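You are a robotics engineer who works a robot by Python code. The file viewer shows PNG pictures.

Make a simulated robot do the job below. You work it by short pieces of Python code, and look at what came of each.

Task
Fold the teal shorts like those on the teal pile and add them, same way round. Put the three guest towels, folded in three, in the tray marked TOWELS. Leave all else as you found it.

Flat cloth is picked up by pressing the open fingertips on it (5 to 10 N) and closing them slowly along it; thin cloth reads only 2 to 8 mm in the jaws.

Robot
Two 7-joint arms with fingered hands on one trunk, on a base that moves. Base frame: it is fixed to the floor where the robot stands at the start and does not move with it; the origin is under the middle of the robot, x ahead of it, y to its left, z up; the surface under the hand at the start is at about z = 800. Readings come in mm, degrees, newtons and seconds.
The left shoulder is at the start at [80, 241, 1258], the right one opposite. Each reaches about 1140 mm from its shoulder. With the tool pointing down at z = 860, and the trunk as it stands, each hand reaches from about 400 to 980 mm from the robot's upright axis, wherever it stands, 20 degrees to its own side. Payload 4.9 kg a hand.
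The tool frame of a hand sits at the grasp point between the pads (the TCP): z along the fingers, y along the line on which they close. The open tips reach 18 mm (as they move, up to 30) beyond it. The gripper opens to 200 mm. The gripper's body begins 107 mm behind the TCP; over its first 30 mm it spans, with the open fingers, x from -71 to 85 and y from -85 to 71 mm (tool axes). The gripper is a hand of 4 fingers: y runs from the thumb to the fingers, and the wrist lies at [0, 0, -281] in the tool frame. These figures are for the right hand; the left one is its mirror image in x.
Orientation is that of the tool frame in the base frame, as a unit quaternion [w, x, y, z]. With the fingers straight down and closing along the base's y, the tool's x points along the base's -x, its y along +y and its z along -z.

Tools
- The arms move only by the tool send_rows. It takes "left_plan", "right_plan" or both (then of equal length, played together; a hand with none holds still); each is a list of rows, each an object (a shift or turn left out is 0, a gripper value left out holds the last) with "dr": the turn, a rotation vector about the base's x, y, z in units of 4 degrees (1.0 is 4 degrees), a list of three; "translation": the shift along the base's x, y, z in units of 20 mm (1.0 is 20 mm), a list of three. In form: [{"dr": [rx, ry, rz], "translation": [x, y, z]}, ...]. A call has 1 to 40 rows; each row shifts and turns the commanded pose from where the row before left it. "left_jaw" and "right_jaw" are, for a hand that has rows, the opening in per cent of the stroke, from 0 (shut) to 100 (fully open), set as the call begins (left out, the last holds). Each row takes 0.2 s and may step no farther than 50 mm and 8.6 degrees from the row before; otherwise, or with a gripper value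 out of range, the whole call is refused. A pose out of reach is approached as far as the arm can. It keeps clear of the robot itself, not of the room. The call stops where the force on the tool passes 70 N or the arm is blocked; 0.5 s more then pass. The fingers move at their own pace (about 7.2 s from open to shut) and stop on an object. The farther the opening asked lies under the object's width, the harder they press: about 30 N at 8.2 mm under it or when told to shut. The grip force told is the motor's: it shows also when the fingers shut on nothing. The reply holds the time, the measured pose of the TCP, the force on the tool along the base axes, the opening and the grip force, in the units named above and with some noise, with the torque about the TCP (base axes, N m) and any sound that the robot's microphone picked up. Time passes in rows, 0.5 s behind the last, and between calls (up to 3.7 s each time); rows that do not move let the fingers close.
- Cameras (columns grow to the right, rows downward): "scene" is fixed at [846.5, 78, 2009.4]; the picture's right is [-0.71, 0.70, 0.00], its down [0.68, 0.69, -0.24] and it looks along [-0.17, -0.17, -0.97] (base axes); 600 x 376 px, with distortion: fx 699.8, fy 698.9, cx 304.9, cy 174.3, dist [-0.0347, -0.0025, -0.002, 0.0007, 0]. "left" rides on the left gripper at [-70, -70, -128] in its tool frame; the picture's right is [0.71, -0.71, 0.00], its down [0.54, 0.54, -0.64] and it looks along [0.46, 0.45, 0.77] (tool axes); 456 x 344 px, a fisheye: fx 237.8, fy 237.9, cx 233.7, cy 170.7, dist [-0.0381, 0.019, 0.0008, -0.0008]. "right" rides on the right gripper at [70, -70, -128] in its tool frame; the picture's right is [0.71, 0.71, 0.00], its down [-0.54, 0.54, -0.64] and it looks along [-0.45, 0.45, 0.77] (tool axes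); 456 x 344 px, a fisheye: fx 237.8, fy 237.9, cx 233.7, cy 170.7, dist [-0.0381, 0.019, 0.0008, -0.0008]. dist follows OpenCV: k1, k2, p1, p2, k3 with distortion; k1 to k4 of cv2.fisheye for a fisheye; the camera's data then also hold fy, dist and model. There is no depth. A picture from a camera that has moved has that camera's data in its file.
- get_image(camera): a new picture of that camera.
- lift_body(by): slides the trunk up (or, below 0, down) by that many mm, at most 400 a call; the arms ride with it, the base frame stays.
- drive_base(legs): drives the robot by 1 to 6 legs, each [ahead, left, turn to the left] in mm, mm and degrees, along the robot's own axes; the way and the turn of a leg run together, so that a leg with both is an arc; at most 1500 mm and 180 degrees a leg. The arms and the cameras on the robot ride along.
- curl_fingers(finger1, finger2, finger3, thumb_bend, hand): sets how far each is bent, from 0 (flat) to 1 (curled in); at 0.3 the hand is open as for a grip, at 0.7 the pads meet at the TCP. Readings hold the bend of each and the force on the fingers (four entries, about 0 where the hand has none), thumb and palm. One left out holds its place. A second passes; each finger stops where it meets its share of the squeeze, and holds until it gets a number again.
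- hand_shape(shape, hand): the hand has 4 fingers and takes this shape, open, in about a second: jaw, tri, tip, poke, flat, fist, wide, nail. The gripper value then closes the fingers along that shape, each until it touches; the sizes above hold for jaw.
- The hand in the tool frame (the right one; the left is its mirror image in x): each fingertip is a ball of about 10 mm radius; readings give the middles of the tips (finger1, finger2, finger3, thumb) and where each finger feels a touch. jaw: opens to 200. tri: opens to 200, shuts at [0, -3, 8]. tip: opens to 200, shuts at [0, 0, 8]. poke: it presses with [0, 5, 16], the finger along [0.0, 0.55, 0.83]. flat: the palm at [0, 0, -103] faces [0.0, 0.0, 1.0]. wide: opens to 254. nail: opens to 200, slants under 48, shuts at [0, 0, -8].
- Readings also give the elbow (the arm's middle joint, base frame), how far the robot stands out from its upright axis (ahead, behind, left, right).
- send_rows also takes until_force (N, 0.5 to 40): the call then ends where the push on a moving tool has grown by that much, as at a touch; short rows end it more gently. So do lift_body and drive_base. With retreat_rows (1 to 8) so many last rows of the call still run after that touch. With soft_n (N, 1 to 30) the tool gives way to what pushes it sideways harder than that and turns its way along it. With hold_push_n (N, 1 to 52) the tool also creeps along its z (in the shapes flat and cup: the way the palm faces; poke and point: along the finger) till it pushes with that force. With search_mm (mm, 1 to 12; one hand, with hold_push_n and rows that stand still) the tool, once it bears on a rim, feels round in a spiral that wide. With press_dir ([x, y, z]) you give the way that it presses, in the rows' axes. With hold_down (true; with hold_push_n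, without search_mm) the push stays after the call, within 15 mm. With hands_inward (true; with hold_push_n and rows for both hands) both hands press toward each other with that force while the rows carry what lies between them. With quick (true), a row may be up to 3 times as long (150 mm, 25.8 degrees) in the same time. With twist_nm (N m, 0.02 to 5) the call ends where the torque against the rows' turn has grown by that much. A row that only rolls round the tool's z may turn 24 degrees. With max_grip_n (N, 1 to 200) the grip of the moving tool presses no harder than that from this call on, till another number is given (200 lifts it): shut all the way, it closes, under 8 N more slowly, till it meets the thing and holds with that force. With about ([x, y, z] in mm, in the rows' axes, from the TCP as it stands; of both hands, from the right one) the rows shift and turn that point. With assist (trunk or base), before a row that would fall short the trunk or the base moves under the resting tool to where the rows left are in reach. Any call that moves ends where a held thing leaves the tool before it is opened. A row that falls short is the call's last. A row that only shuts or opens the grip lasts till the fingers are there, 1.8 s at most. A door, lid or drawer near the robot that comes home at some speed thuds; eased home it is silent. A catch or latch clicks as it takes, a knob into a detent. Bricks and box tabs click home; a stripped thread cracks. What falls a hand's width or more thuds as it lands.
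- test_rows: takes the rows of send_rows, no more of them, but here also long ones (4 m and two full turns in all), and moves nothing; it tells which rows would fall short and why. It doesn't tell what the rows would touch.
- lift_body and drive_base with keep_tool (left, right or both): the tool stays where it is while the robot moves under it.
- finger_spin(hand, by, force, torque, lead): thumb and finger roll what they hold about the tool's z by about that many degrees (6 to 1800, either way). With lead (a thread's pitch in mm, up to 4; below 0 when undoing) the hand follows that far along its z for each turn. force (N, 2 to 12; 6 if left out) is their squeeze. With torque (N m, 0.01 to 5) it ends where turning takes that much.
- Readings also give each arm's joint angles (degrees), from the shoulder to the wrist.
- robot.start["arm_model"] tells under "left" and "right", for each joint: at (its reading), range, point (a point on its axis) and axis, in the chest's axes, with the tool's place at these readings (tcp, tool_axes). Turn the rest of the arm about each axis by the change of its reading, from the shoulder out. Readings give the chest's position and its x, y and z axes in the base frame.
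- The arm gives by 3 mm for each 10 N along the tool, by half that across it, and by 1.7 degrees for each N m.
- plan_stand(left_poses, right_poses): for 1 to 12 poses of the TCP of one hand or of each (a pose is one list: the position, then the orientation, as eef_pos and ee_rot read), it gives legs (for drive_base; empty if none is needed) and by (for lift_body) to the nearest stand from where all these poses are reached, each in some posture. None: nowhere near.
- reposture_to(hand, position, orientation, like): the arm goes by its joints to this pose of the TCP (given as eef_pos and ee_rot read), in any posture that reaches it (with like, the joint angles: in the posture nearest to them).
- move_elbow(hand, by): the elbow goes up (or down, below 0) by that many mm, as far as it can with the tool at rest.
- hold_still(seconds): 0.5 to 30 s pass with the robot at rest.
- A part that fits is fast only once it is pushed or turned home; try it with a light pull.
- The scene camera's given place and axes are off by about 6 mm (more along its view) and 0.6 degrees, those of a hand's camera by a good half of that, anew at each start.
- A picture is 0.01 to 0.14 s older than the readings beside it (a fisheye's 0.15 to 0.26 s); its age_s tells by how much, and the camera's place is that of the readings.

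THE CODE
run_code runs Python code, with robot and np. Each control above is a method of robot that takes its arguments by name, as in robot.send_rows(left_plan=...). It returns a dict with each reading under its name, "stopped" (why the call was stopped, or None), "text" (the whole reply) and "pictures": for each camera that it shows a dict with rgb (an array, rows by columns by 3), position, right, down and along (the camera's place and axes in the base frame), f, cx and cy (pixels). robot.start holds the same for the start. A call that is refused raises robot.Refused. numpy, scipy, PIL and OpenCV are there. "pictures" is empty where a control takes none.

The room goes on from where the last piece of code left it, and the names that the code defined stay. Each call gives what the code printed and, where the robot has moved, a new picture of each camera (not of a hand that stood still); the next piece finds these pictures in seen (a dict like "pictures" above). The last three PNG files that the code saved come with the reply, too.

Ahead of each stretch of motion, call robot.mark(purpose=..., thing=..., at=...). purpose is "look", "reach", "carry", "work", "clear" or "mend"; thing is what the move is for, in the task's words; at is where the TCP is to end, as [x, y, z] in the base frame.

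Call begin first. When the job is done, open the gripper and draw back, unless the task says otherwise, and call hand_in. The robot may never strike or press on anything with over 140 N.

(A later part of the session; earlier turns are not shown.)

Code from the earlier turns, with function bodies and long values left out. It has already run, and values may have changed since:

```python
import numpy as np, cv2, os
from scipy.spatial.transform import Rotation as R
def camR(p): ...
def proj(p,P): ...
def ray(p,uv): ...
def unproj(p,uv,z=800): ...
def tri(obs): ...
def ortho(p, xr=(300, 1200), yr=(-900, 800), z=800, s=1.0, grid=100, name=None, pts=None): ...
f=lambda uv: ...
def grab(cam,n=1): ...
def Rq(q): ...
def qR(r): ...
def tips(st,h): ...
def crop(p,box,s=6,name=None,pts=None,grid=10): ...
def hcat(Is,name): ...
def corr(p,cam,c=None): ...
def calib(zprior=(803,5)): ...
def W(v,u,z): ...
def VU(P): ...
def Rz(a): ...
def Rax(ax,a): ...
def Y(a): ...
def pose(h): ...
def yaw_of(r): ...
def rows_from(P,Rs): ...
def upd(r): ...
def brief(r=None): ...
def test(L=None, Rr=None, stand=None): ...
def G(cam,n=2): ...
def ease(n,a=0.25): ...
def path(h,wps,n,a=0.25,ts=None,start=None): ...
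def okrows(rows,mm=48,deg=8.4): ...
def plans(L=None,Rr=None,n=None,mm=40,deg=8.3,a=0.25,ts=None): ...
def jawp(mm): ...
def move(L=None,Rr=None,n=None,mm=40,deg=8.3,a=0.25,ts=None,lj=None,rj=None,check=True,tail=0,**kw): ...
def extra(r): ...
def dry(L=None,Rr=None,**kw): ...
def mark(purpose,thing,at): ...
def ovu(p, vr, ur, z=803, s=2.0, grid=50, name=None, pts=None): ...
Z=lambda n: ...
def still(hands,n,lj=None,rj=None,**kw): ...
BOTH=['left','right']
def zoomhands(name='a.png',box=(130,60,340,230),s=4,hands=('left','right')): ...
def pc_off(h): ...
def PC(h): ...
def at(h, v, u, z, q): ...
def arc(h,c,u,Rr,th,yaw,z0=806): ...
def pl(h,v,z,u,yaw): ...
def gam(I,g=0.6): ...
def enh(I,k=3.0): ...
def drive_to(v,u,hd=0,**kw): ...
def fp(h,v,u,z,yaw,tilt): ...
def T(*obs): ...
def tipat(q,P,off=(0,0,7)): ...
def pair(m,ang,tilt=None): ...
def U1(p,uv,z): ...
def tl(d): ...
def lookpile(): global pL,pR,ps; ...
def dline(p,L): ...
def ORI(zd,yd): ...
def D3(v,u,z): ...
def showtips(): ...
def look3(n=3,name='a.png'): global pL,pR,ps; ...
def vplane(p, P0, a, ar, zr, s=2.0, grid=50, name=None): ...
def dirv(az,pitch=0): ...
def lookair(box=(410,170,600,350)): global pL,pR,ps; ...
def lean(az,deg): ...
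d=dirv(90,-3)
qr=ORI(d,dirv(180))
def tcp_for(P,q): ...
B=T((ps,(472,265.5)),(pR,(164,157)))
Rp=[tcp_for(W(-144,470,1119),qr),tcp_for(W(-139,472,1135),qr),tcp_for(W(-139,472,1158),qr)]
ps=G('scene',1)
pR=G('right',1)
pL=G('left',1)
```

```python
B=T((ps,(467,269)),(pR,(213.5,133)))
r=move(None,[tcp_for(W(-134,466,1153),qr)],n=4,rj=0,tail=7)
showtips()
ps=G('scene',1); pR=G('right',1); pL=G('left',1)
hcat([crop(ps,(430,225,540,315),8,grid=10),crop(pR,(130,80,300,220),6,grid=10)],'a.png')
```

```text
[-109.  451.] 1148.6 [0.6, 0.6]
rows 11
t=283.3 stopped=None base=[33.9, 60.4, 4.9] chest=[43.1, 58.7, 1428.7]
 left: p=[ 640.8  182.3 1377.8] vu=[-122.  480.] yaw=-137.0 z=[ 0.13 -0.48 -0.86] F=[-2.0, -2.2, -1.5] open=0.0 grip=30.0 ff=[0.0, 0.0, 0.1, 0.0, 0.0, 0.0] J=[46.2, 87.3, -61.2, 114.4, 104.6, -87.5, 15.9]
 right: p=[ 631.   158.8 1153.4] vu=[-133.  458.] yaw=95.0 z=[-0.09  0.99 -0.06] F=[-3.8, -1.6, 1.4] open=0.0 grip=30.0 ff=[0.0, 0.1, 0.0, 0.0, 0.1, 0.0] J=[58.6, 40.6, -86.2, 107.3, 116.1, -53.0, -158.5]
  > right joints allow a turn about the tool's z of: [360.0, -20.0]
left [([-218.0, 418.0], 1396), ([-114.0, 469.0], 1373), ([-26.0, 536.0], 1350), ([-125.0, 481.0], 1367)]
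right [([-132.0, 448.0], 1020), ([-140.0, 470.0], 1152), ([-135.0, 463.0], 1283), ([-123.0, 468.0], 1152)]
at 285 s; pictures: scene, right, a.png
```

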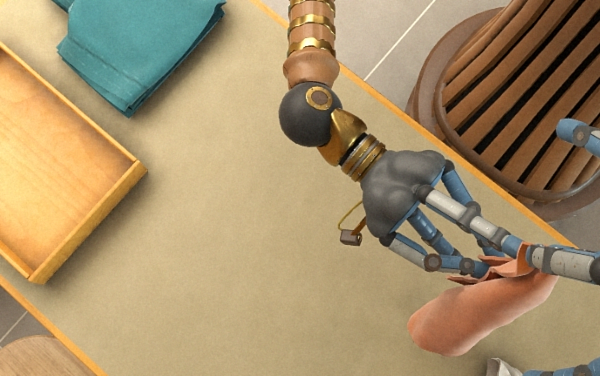

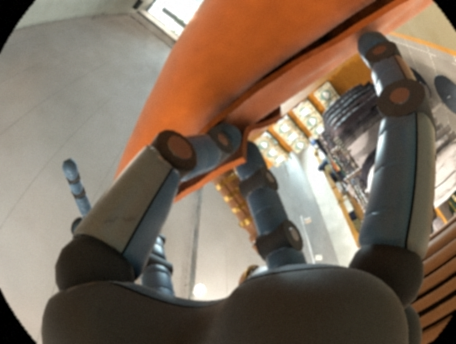

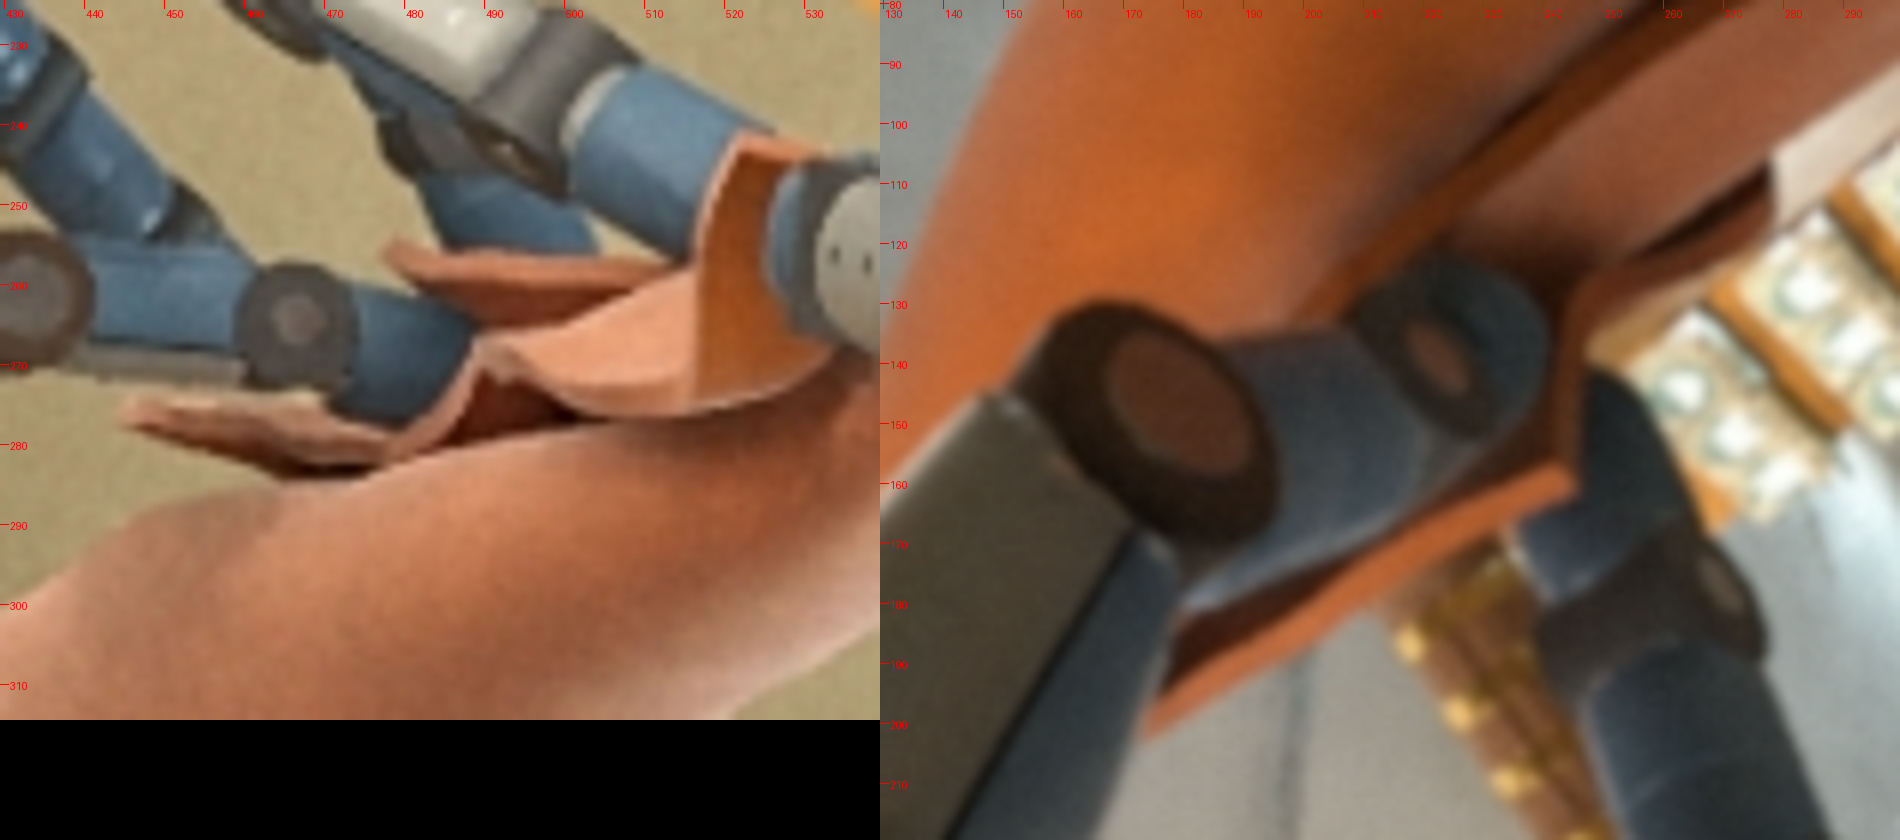

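```python
from scipy.spatial.transform import Slerp
A0=PC('left'); B0=PC('right'); print(np.linalg.norm(A0-B0))
A1=W(-90,385,1345)
Lp=[];Rp=[]
N=6
for i in range(1,N+1):
    s_=i/N; k=min(1,s_*1.35)
    ql=Slerp([0,1],R.concatenate([lean(-80,30),lean(0,28)]))(k)*Y(-140+150*k)
    Ap=A0+(A1-A0)*s_
    th=np.radians(90*s_); rad=214+12*s_
    Bp=Ap+D3(-10*(1-s_),-rad*np.sin(th)-5*(1-s_),-rad*np.cos(th))
    qr_i=lean(0,28*s_)*ORI(dirv(90,-3-87*s_+1e-6),dirv(180))
    Lp.append((Ap-ql.apply(pc_off('left')),ql)); Rp.append((Bp-qr_i.apply(pc_off('right')),qr_i))
mark('work','orange guest towel',Rp[-1][0])
r=move(Lp,Rp,mm=22,deg=7.5,tail=4)
look3(1)
```

```text
218.11711590481954
TEST: left hand would fall short: row 24 (row 24: joint 6, 7 at its end (1 is at the shoulder); short by 4.0 mm and 3.0 degrees; another posture of the arm reaches the last pose; with assist the robot looks for a place from which the rows are in reach)
left fingertips at the last pose, as now bent (base frame): [[780.0, 107.0, 1403.0], [679.0, 98.0, 1344.0], [580.0, 70.0, 1295.0], [682.0, 80.0, 1346.0]]
right fingertips at the last pose, as now bent (base frame): [[707.0, -250.0, 1348.0], [693.0, -135.0, 1340.0], [684.0, -11.0, 1352.0], [709.0, -134.0, 1349.0]]
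Traceback (most recent call last):
  File "code89", line 15, in <module>
    r=move(Lp,Rp,mm=22,deg=7.5,tail=4)
  File "code8", line 35, in move
    if 'fall short' in t: print('TEST:',t); raise RuntimeError('would fall short')
                                            ^^^^^^^^^^^^^^^^^^^^^^^^^^^^^^^^^^^^^^
RuntimeError: would fall short
at 285 s; pictures: scene
```

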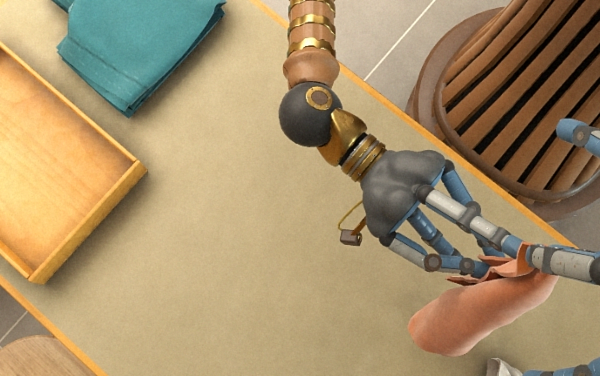

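```python
Lp=[];Rp=[]
for i in range(1,N+1):
    s_=i/N; k=min(1,s_*1.35)
    ql=Slerp([0,1],R.concatenate([lean(-80,30),lean(0,33)]))(k)*Y(-140+130*k)
    Ap=A0+(A1-A0)*s_
    th=np.radians(90*s_); rad=214+12*s_
    Bp=Ap+D3(-10*(1-s_),-rad*np.sin(th)-5*(1-s_),-rad*np.cos(th))
    qr_i=lean(0,33*s_)*ORI(dirv(90,-3-87*s_+1e-6),dirv(180))
    Lp.append((Ap-ql.apply(pc_off('left')),ql)); Rp.append((Bp-qr_i.apply(pc_off('right')),qr_i))
mark('work','orange guest towel',Rp[-1][0])
r=move(Lp,Rp,mm=22,deg=7.5,tail=4)
look3(1)
```

```text
rows 27
t=291.6 stopped=None base=[33.9, 60.4, 4.9] chest=[43.3, 56.8, 1428.8]
 left: p=[ 675.4   87.8 1353.6] vu=[-96. 383.] yaw=-7.9 z=[ 0.54  0.05 -0.84] F=[0.4, -1.1, -0.9] open=0.0 grip=29.8 ff=[0.1, 0.1, 0.0, 0.0, 0.1, 0.0] J=[26.0, 105.9, -77.7, 119.7, 76.6, -95.3, 168.6]
 right: p=[ 693.7 -134.9 1353.8] vu=[-97. 159.] yaw=95.0 z=[ 0.54  0.05 -0.84] F=[0.2, -1.8, -1.2] open=0.0 grip=30.1 ff=[0.0, 0.0, 0.0, 0.1, 0.1, 0.0] J=[66.3, 107.1, -73.5, 131.2, 82.8, -78.2, -109.8]
  > left joints allow a turn about the tool's z of: [340.0, -10.0]
  > right joints allow a turn about the tool's z of: [290.0, -60.0]
at 293 s; pictures: scene, right, left, s.png, h.png
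```

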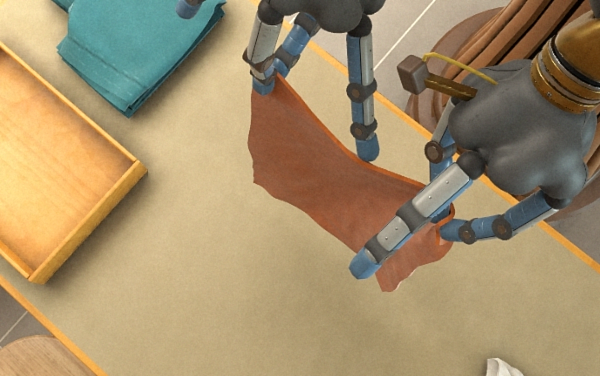

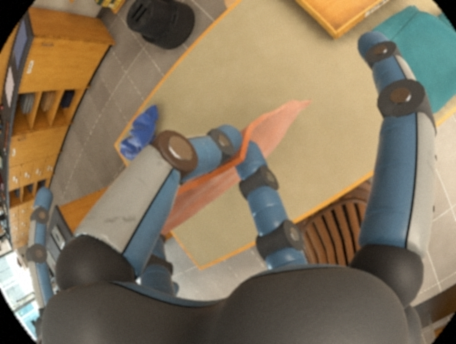

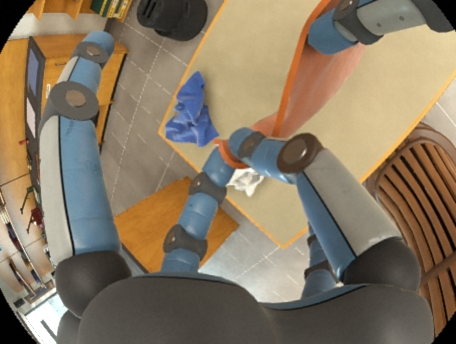

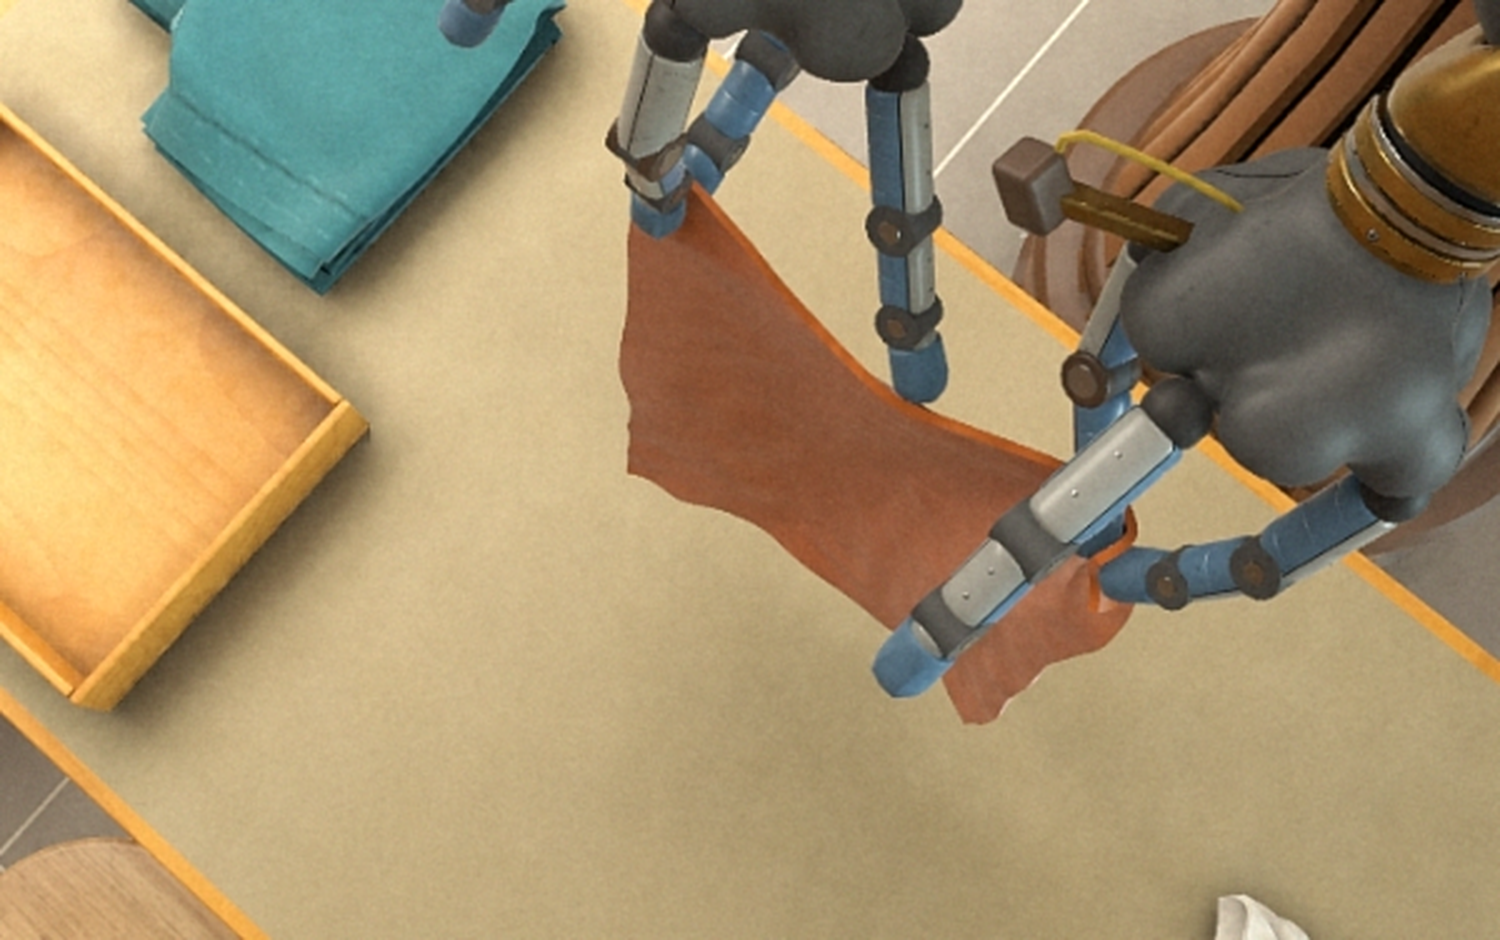

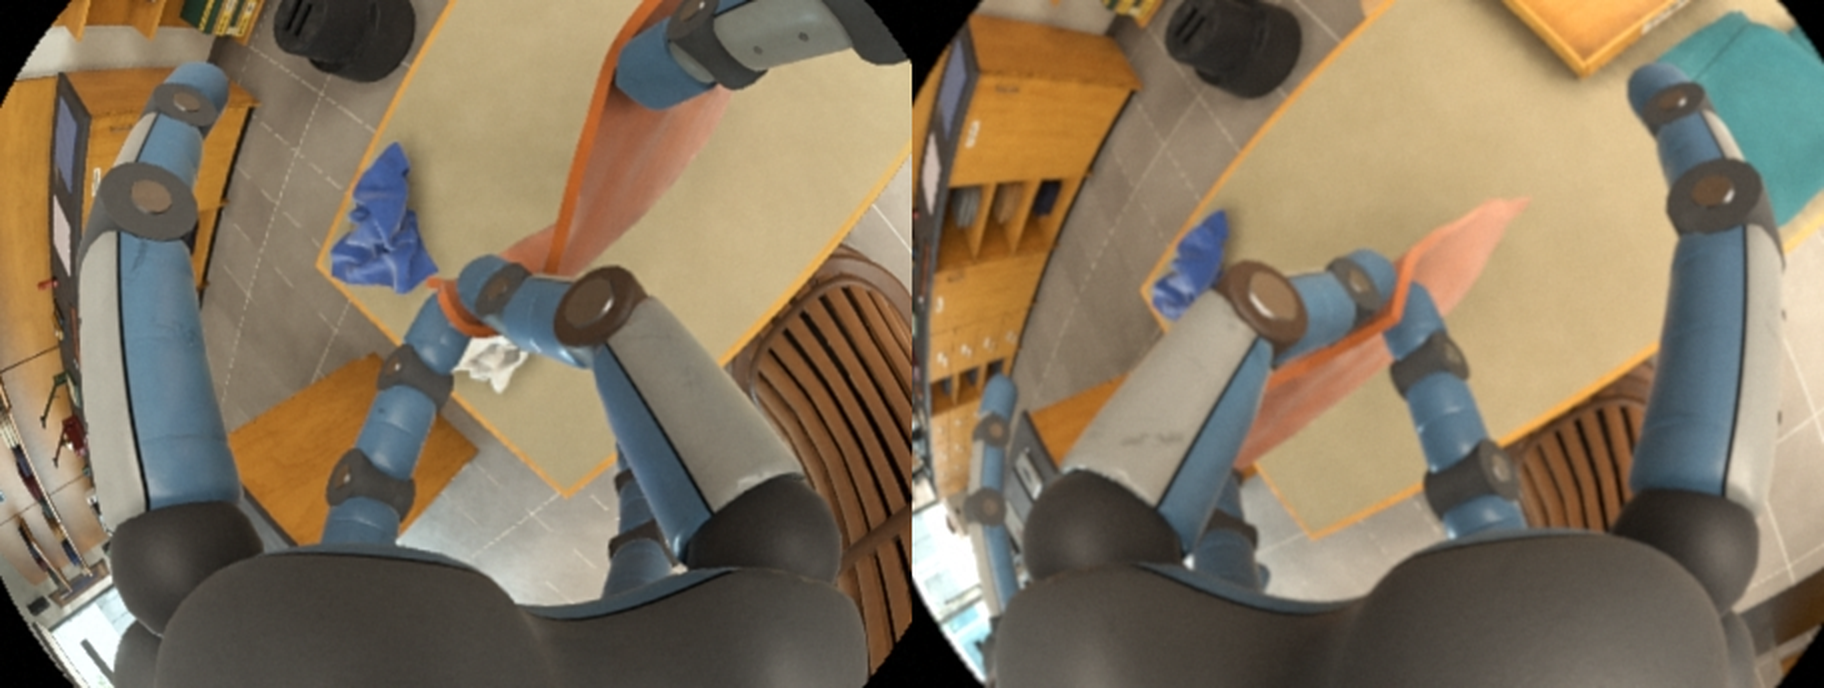

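```python
ps=G('scene',1); pR=G('right',1); pL=G('left',1)
hcat([crop(ps,(230,60,470,300),4,grid=10),crop(pR,(220,80,330,180),8,grid=10)],'a.png')
C_=T((ps,(251,188)),(pR,(308.5,99)))
print('pinch R',VU(PC('right')),PC('right')[2],'len',np.linalg.norm(C_-PC('right')))
D_=U1(ps,(391,289),C_[2]); print(VU(D_),np.linalg.norm(D_-C_))
crop(ps,(410,180,480,270),12,'b.png')
```

```text
[-49. 119.] 850.7 [2.4, 2.4]
pinch R [-90.3494373  158.80858712] 1345.3574936286316 len 497.93104061836954
[-67.46422384 405.94389315] 287.9913234356353
at 294 s; pictures: a.png, b.png
```

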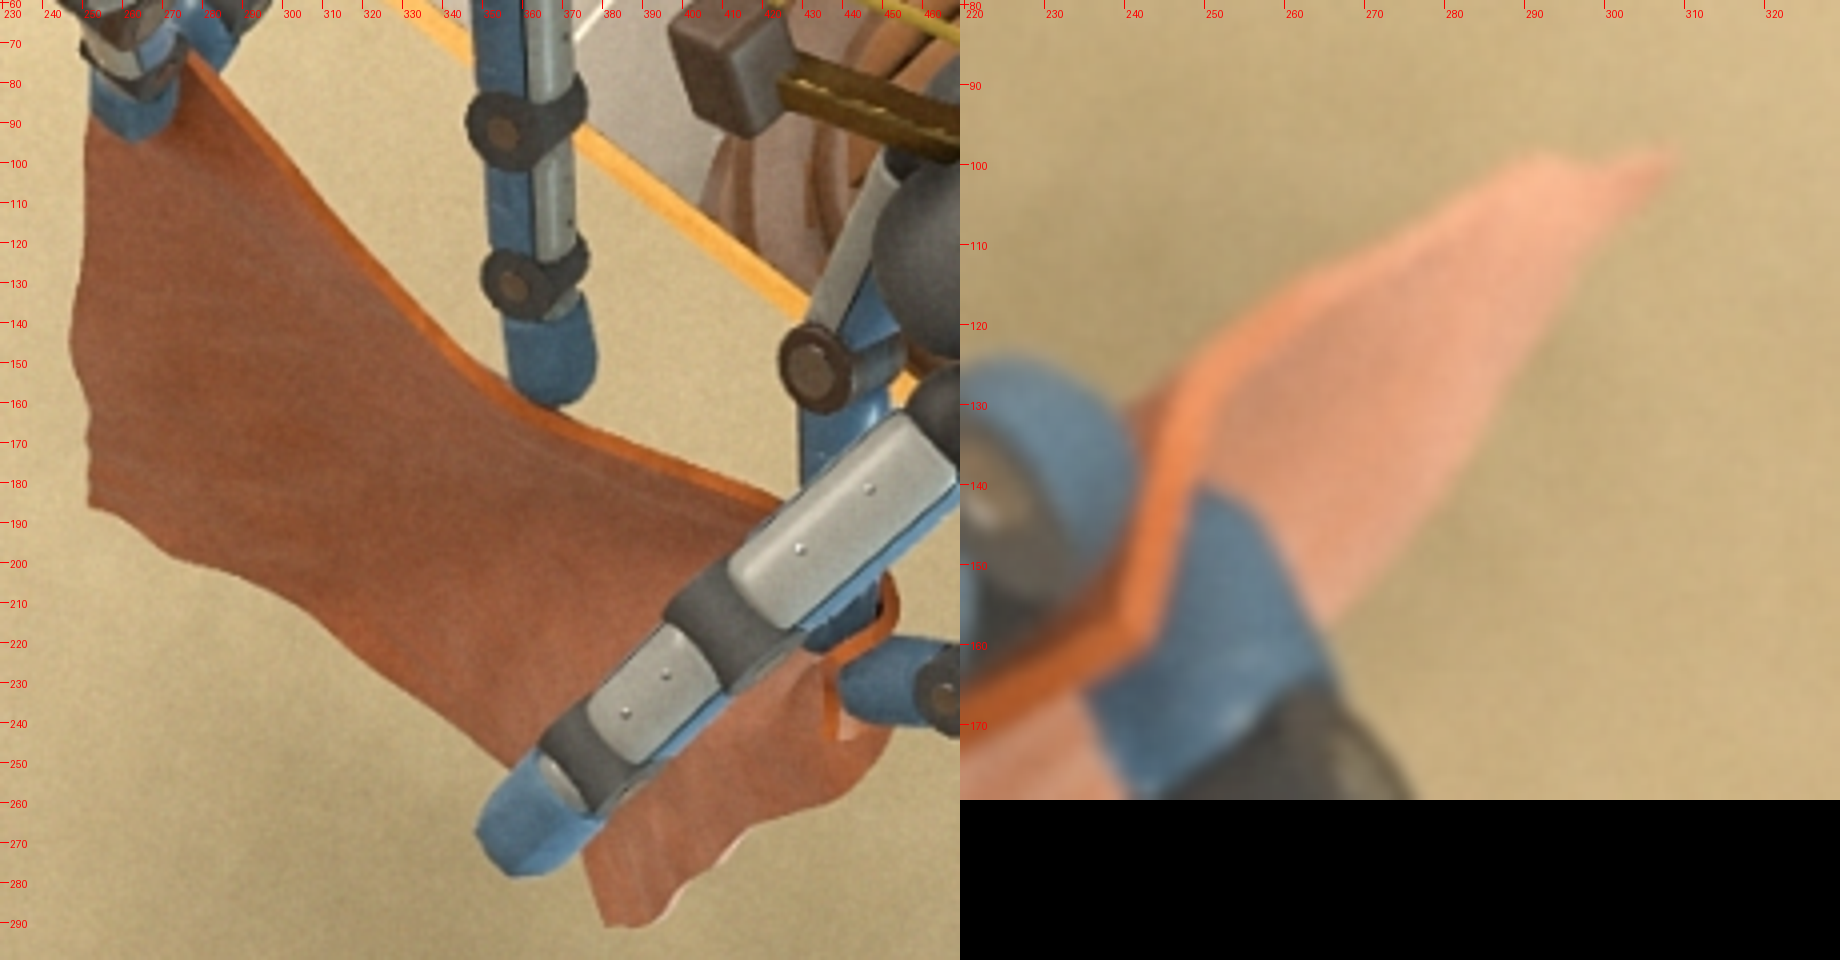

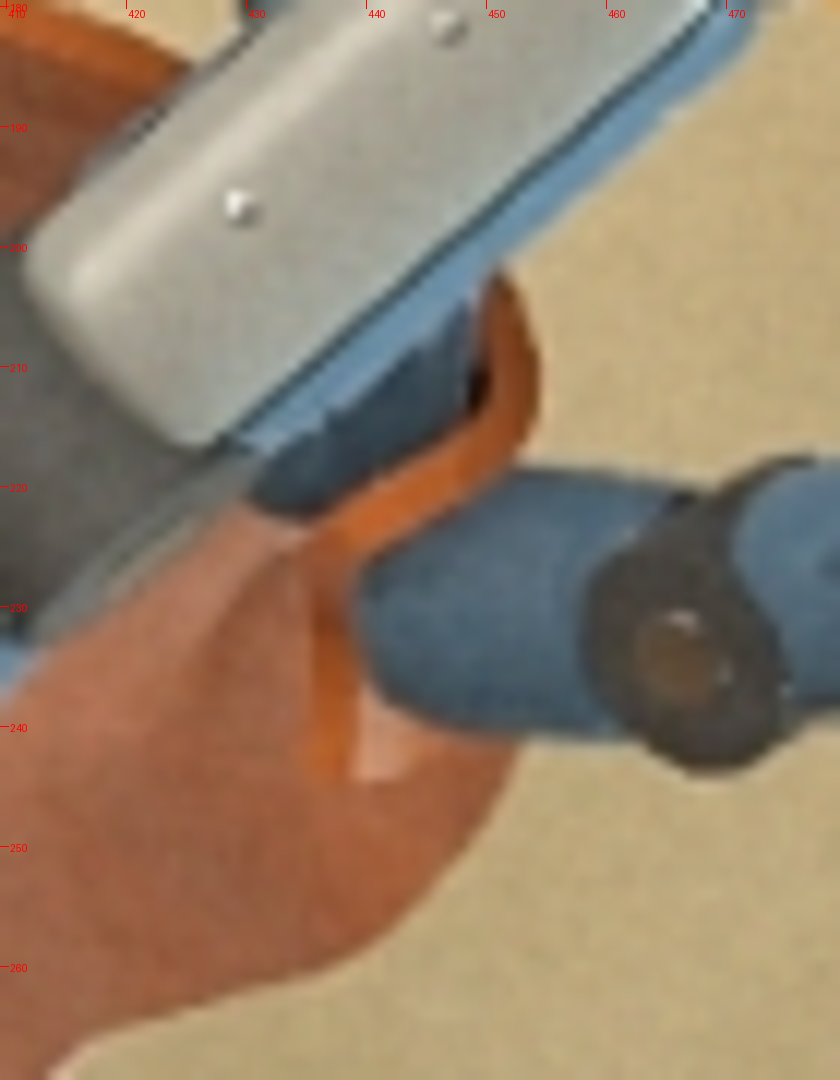

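```python
def both(v,z,uL,uR,leanL,yawL,leanR,yawR):
    return at('left',v,uL,z,lean(0,leanL)*Y(yawL)),at('right',v,uR,z,lean(0,leanR)*Y(yawR))
uL,uR=386,156
wp=[(60,1340,38,-14,38,104),(195,1322,42,-14,42,104),(190,1288,42,-14,42,104),(120,1236,40,-16,40,104),(-20,1098,37,-20,38,104),(-160,962,34,-26,38,104),(-250,880,32,-32,38,104),(-292,838,30,-35,38,104)]
PP=[both(v,z,uL,uR,a,b,c,d_) for v,z,a,b,c,d_ in wp]
print(test([p[0] for p in PP],[p[1] for p in PP]))
```

```text
right hand would fall short: row 8 (row 8: joint 3 at its end (1 is at the shoulder); short by 21.0 mm and 0.0 degrees; another posture of the arm reaches the last pose; with assist the robot looks for a place from which the rows are in reach)
left fingertips at the last pose, as now bent (base frame): [[560.0, 5.0, 885.0], [484.0, 81.0, 840.0], [394.0, 139.0, 797.0], [474.0, 66.0, 835.0]]
right fingertips at the last pose, as now bent (base frame): [[520.0, -269.0, 852.0], [494.0, -158.0, 832.0], [469.0, -35.0, 831.0], [506.0, -154.0, 844.0]]
at 294 s; pictures: scene
```

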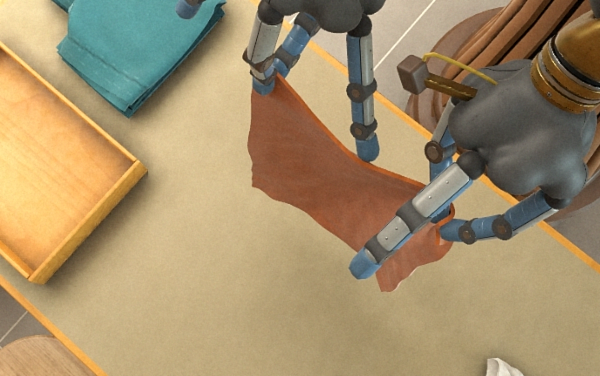

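```python
wp=[(60,1340,38,-14,38,104),(200,1322,43,-14,43,104),(197,1288,43,-14,43,104),(125,1236,40,-16,40,104),(-15,1098,37,-19,36,104),(-155,962,34,-23,32,104)]
wp2=[(-245,880,31,-27,28,104),(-286,838,29,-28,25,104)]
PP=[both(v,z,uL,uR,a,b,c,d_) for v,z,a,b,c,d_ in wp+wp2]
print(test([p[0] for p in PP],[p[1] for p in PP]))
mark('work','orange guest towel',PP[-1][1][0])
r=move([p[0] for p in PP[:2]],[p[1] for p in PP[:2]],mm=26,tail=2)
r=move([p[0] for p in PP[2:]],[p[1] for p in PP[2:]],mm=26,tail=1)
look3(1)
ovu(ps,(-350,260),(50,500),z=806,s=1.8,grid=50,name='a.png')
```

```text
every row is in reach
left fingertips at the last pose, as now bent (base frame): [[573.0, 17.0, 888.0], [489.0, 81.0, 840.0], [393.0, 127.0, 794.0], [481.0, 66.0, 836.0]]
right fingertips at the last pose, as now bent (base frame): [[529.0, -268.0, 849.0], [499.0, -158.0, 833.0], [474.0, -35.0, 835.0], [513.0, -153.0, 842.0]]
rows 17
t=297.9 stopped=None base=[33.9, 60.4, 4.9] chest=[45.4, 56.9, 1428.8]
 left: p=[ 962.6  115.5 1327.8] vu=[193. 385.] yaw=-8.8 z=[ 0.68  0.07 -0.73] F=[-0.1, -1.6, -1.8] open=0.0 grip=30.6 ff=[0.1, 0.0, 0.0, 0.1, 0.0, 0.0] J=[17.4, 100.2, -88.4, 81.3, 60.1, -75.5, 140.0]
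 right: p=[ 981.6 -111.8 1328.7] vu=[191. 157.] yaw=107.1 z=[ 0.68  0.06 -0.73] F=[0.3, 0.6, -1.1] open=0.0 grip=30.2 ff=[0.0, 0.0, 0.0, 0.1, 0.0, 0.1] J=[45.3, 100.5, -87.0, 92.4, 66.6, -64.1, -134.4]
  > left joints allow a turn about the tool's z of: [320.0, -110.0]
  > right joints allow a turn about the tool's z of: [360.0, -40.0]
rows 35
t=306.4 stopped=None base=[33.9, 60.4, 4.9] chest=[41.2, 56.3, 1428.8]
 left: p=[479.5  73.  847.6] vu=[-292.  386.] yaw=-24.5 z=[ 0.48  0.05 -0.87] F=[0.0, -1.9, 0.2] open=0.0 grip=30.1 ff=[0.0, 0.0, 0.0, 0.1, 0.0, 0.0] J=[37.1, 44.0, -122.6, 123.5, 6.7, -98.6, 151.8]
 right: p=[ 500.5 -155.5  848. ] vu=[-292.  156.] yaw=104.7 z=[ 0.42  0.04 -0.9 ] F=[0.7, 1.1, -0.6] open=0.0 grip=30.3 ff=[0.1, 0.0, 0.0, 0.1, 0.1, 0.0] J=[72.7, 70.8, -141.0, 135.2, 11.8, -70.6, -101.0]
  > left joints allow a turn about the tool's z of: [360.0, -60.0]
  > right joints allow a turn about the tool's z of: [310.0, -90.0]
at 306 s; pictures: scene, right, left, s.png, h.png, a.png
```

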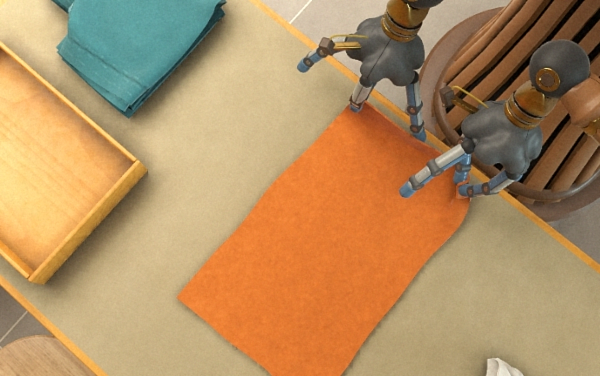

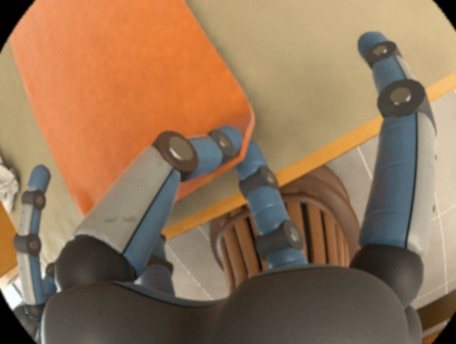

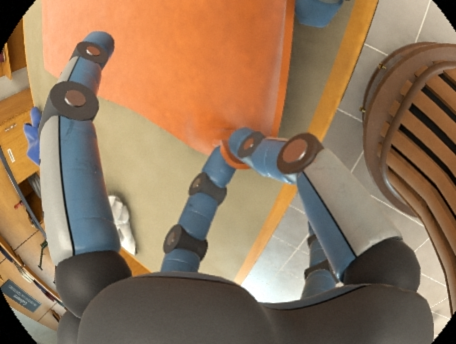

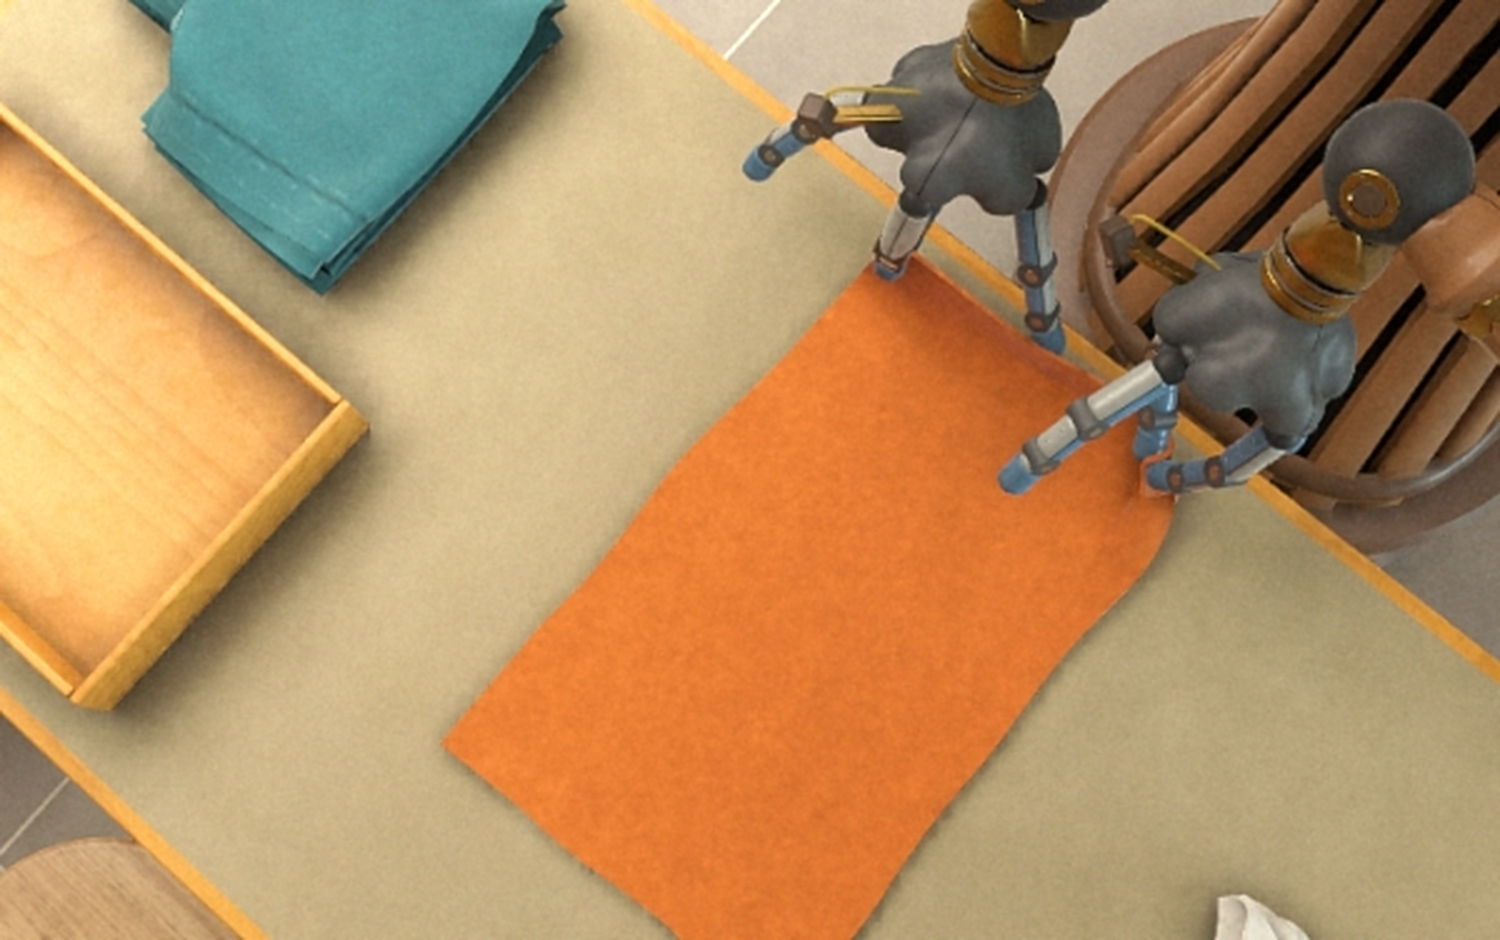

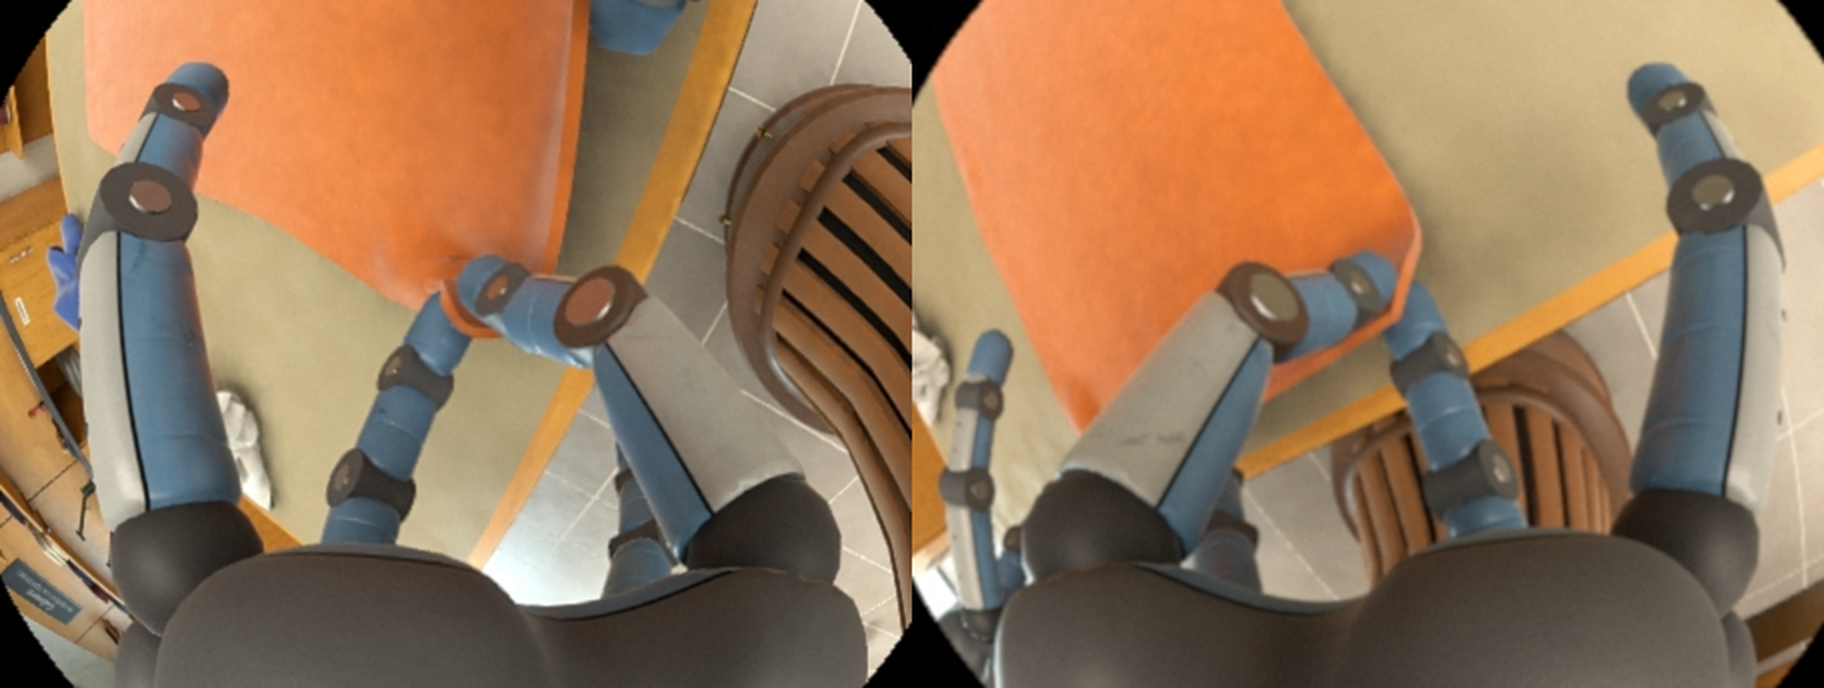

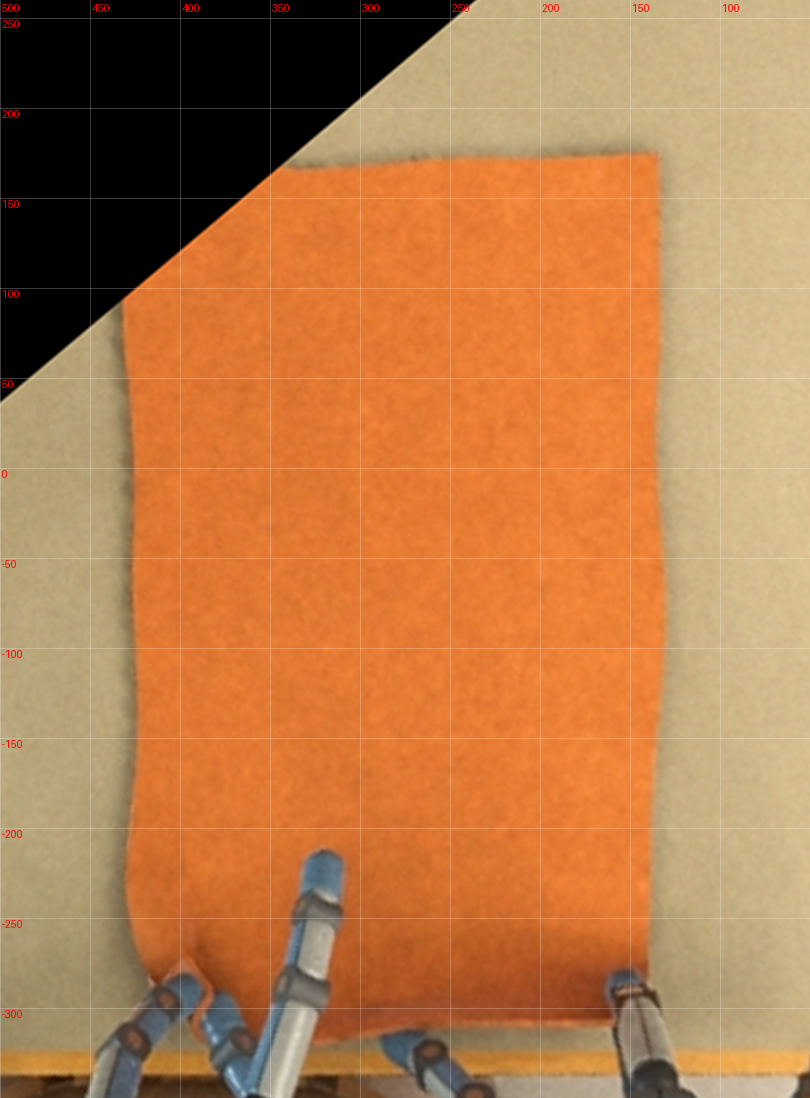

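```python
P_=both(-294,829,uL+2,uR-1,28,-28,23,104)
mark('clear','orange guest towel',P_[1][0])
r=move([P_[0]],[P_[1]],n=3)
still(BOTH,8,lj=50,rj=50)
showtips()
look3(1)
ovu(ps,(-350,-150),(50,500),z=808,s=3,grid=50,name='s.png')
```

```text
rows 3
t=307.5 stopped=None base=[33.9, 60.4, 4.9] chest=[41.2, 56.2, 1428.8]
 left: p=[471.3  72.9 837. ] vu=[-300.  386.] yaw=-24.8 z=[ 0.46  0.04 -0.88] F=[1.1, -2.4, 0.5] open=0.0 grip=30.0 ff=[0.0, 0.1, 0.0, 0.1, 0.1, 0.0] J=[38.1, 43.5, -123.7, 123.1, 7.2, -97.3, 151.9]
 right: p=[ 491.5 -157.8  838.1] vu=[-301.  155.] yaw=104.8 z=[ 0.39  0.03 -0.92] F=[0.1, 1.1, -1.0] open=0.0 grip=29.7 ff=[0.0, 0.0, 0.0, 0.0, 0.0, 0.1] J=[72.1, 70.8, -141.5, 134.5, 13.6, -70.5, -101.3]
  > left joints allow a turn about the tool's z of: [360.0, -50.0]
  > right joints allow a turn about the tool's z of: [310.0, -90.0]
t=310.5 stopped=None base=[33.9, 60.4, 4.9] chest=[41.2, 56.4, 1428.8]
 left: p=[472.2  72.8 836. ] vu=[-299.  386.] yaw=-24.8 z=[ 0.47  0.04 -0.88] F=[0.9, -1.4, 0.9] open=47.7 grip=0.1 ff=[0.0, 0.0, 0.0, 0.1, 0.0, 0.0] J=[38.3, 43.6, -123.9, 123.0, 6.8, -96.9, 152.0]
 right: p=[ 492.2 -157.6  838.5] vu=[-300.  155.] yaw=104.8 z=[ 0.39  0.03 -0.92] F=[1.0, -0.8, -0.9] open=52.2 grip=0.0 ff=[0.0, 0.1, 0.1, 0.0, 0.0, 0.0] J=[72.0, 70.8, -141.3, 134.5, 13.8, -70.6, -101.3]
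  > left joints allow a turn about the tool's z of: [360.0, -50.0]
  > right joints allow a turn about the tool's z of: [310.0, -90.0]
left [([-198.0, 306.0], 905), ([-279.0, 415.0], 837), ([-413.0, 466.0], 789), ([-311.0, 358.0], 820)]
right [([-285.0, 11.0], 860), ([-329.0, 150.0], 818), ([-325.0, 300.0], 841), ([-266.0, 160.0], 845)]
at 311 s; pictures: scene, right, left, h.png, s.png
```

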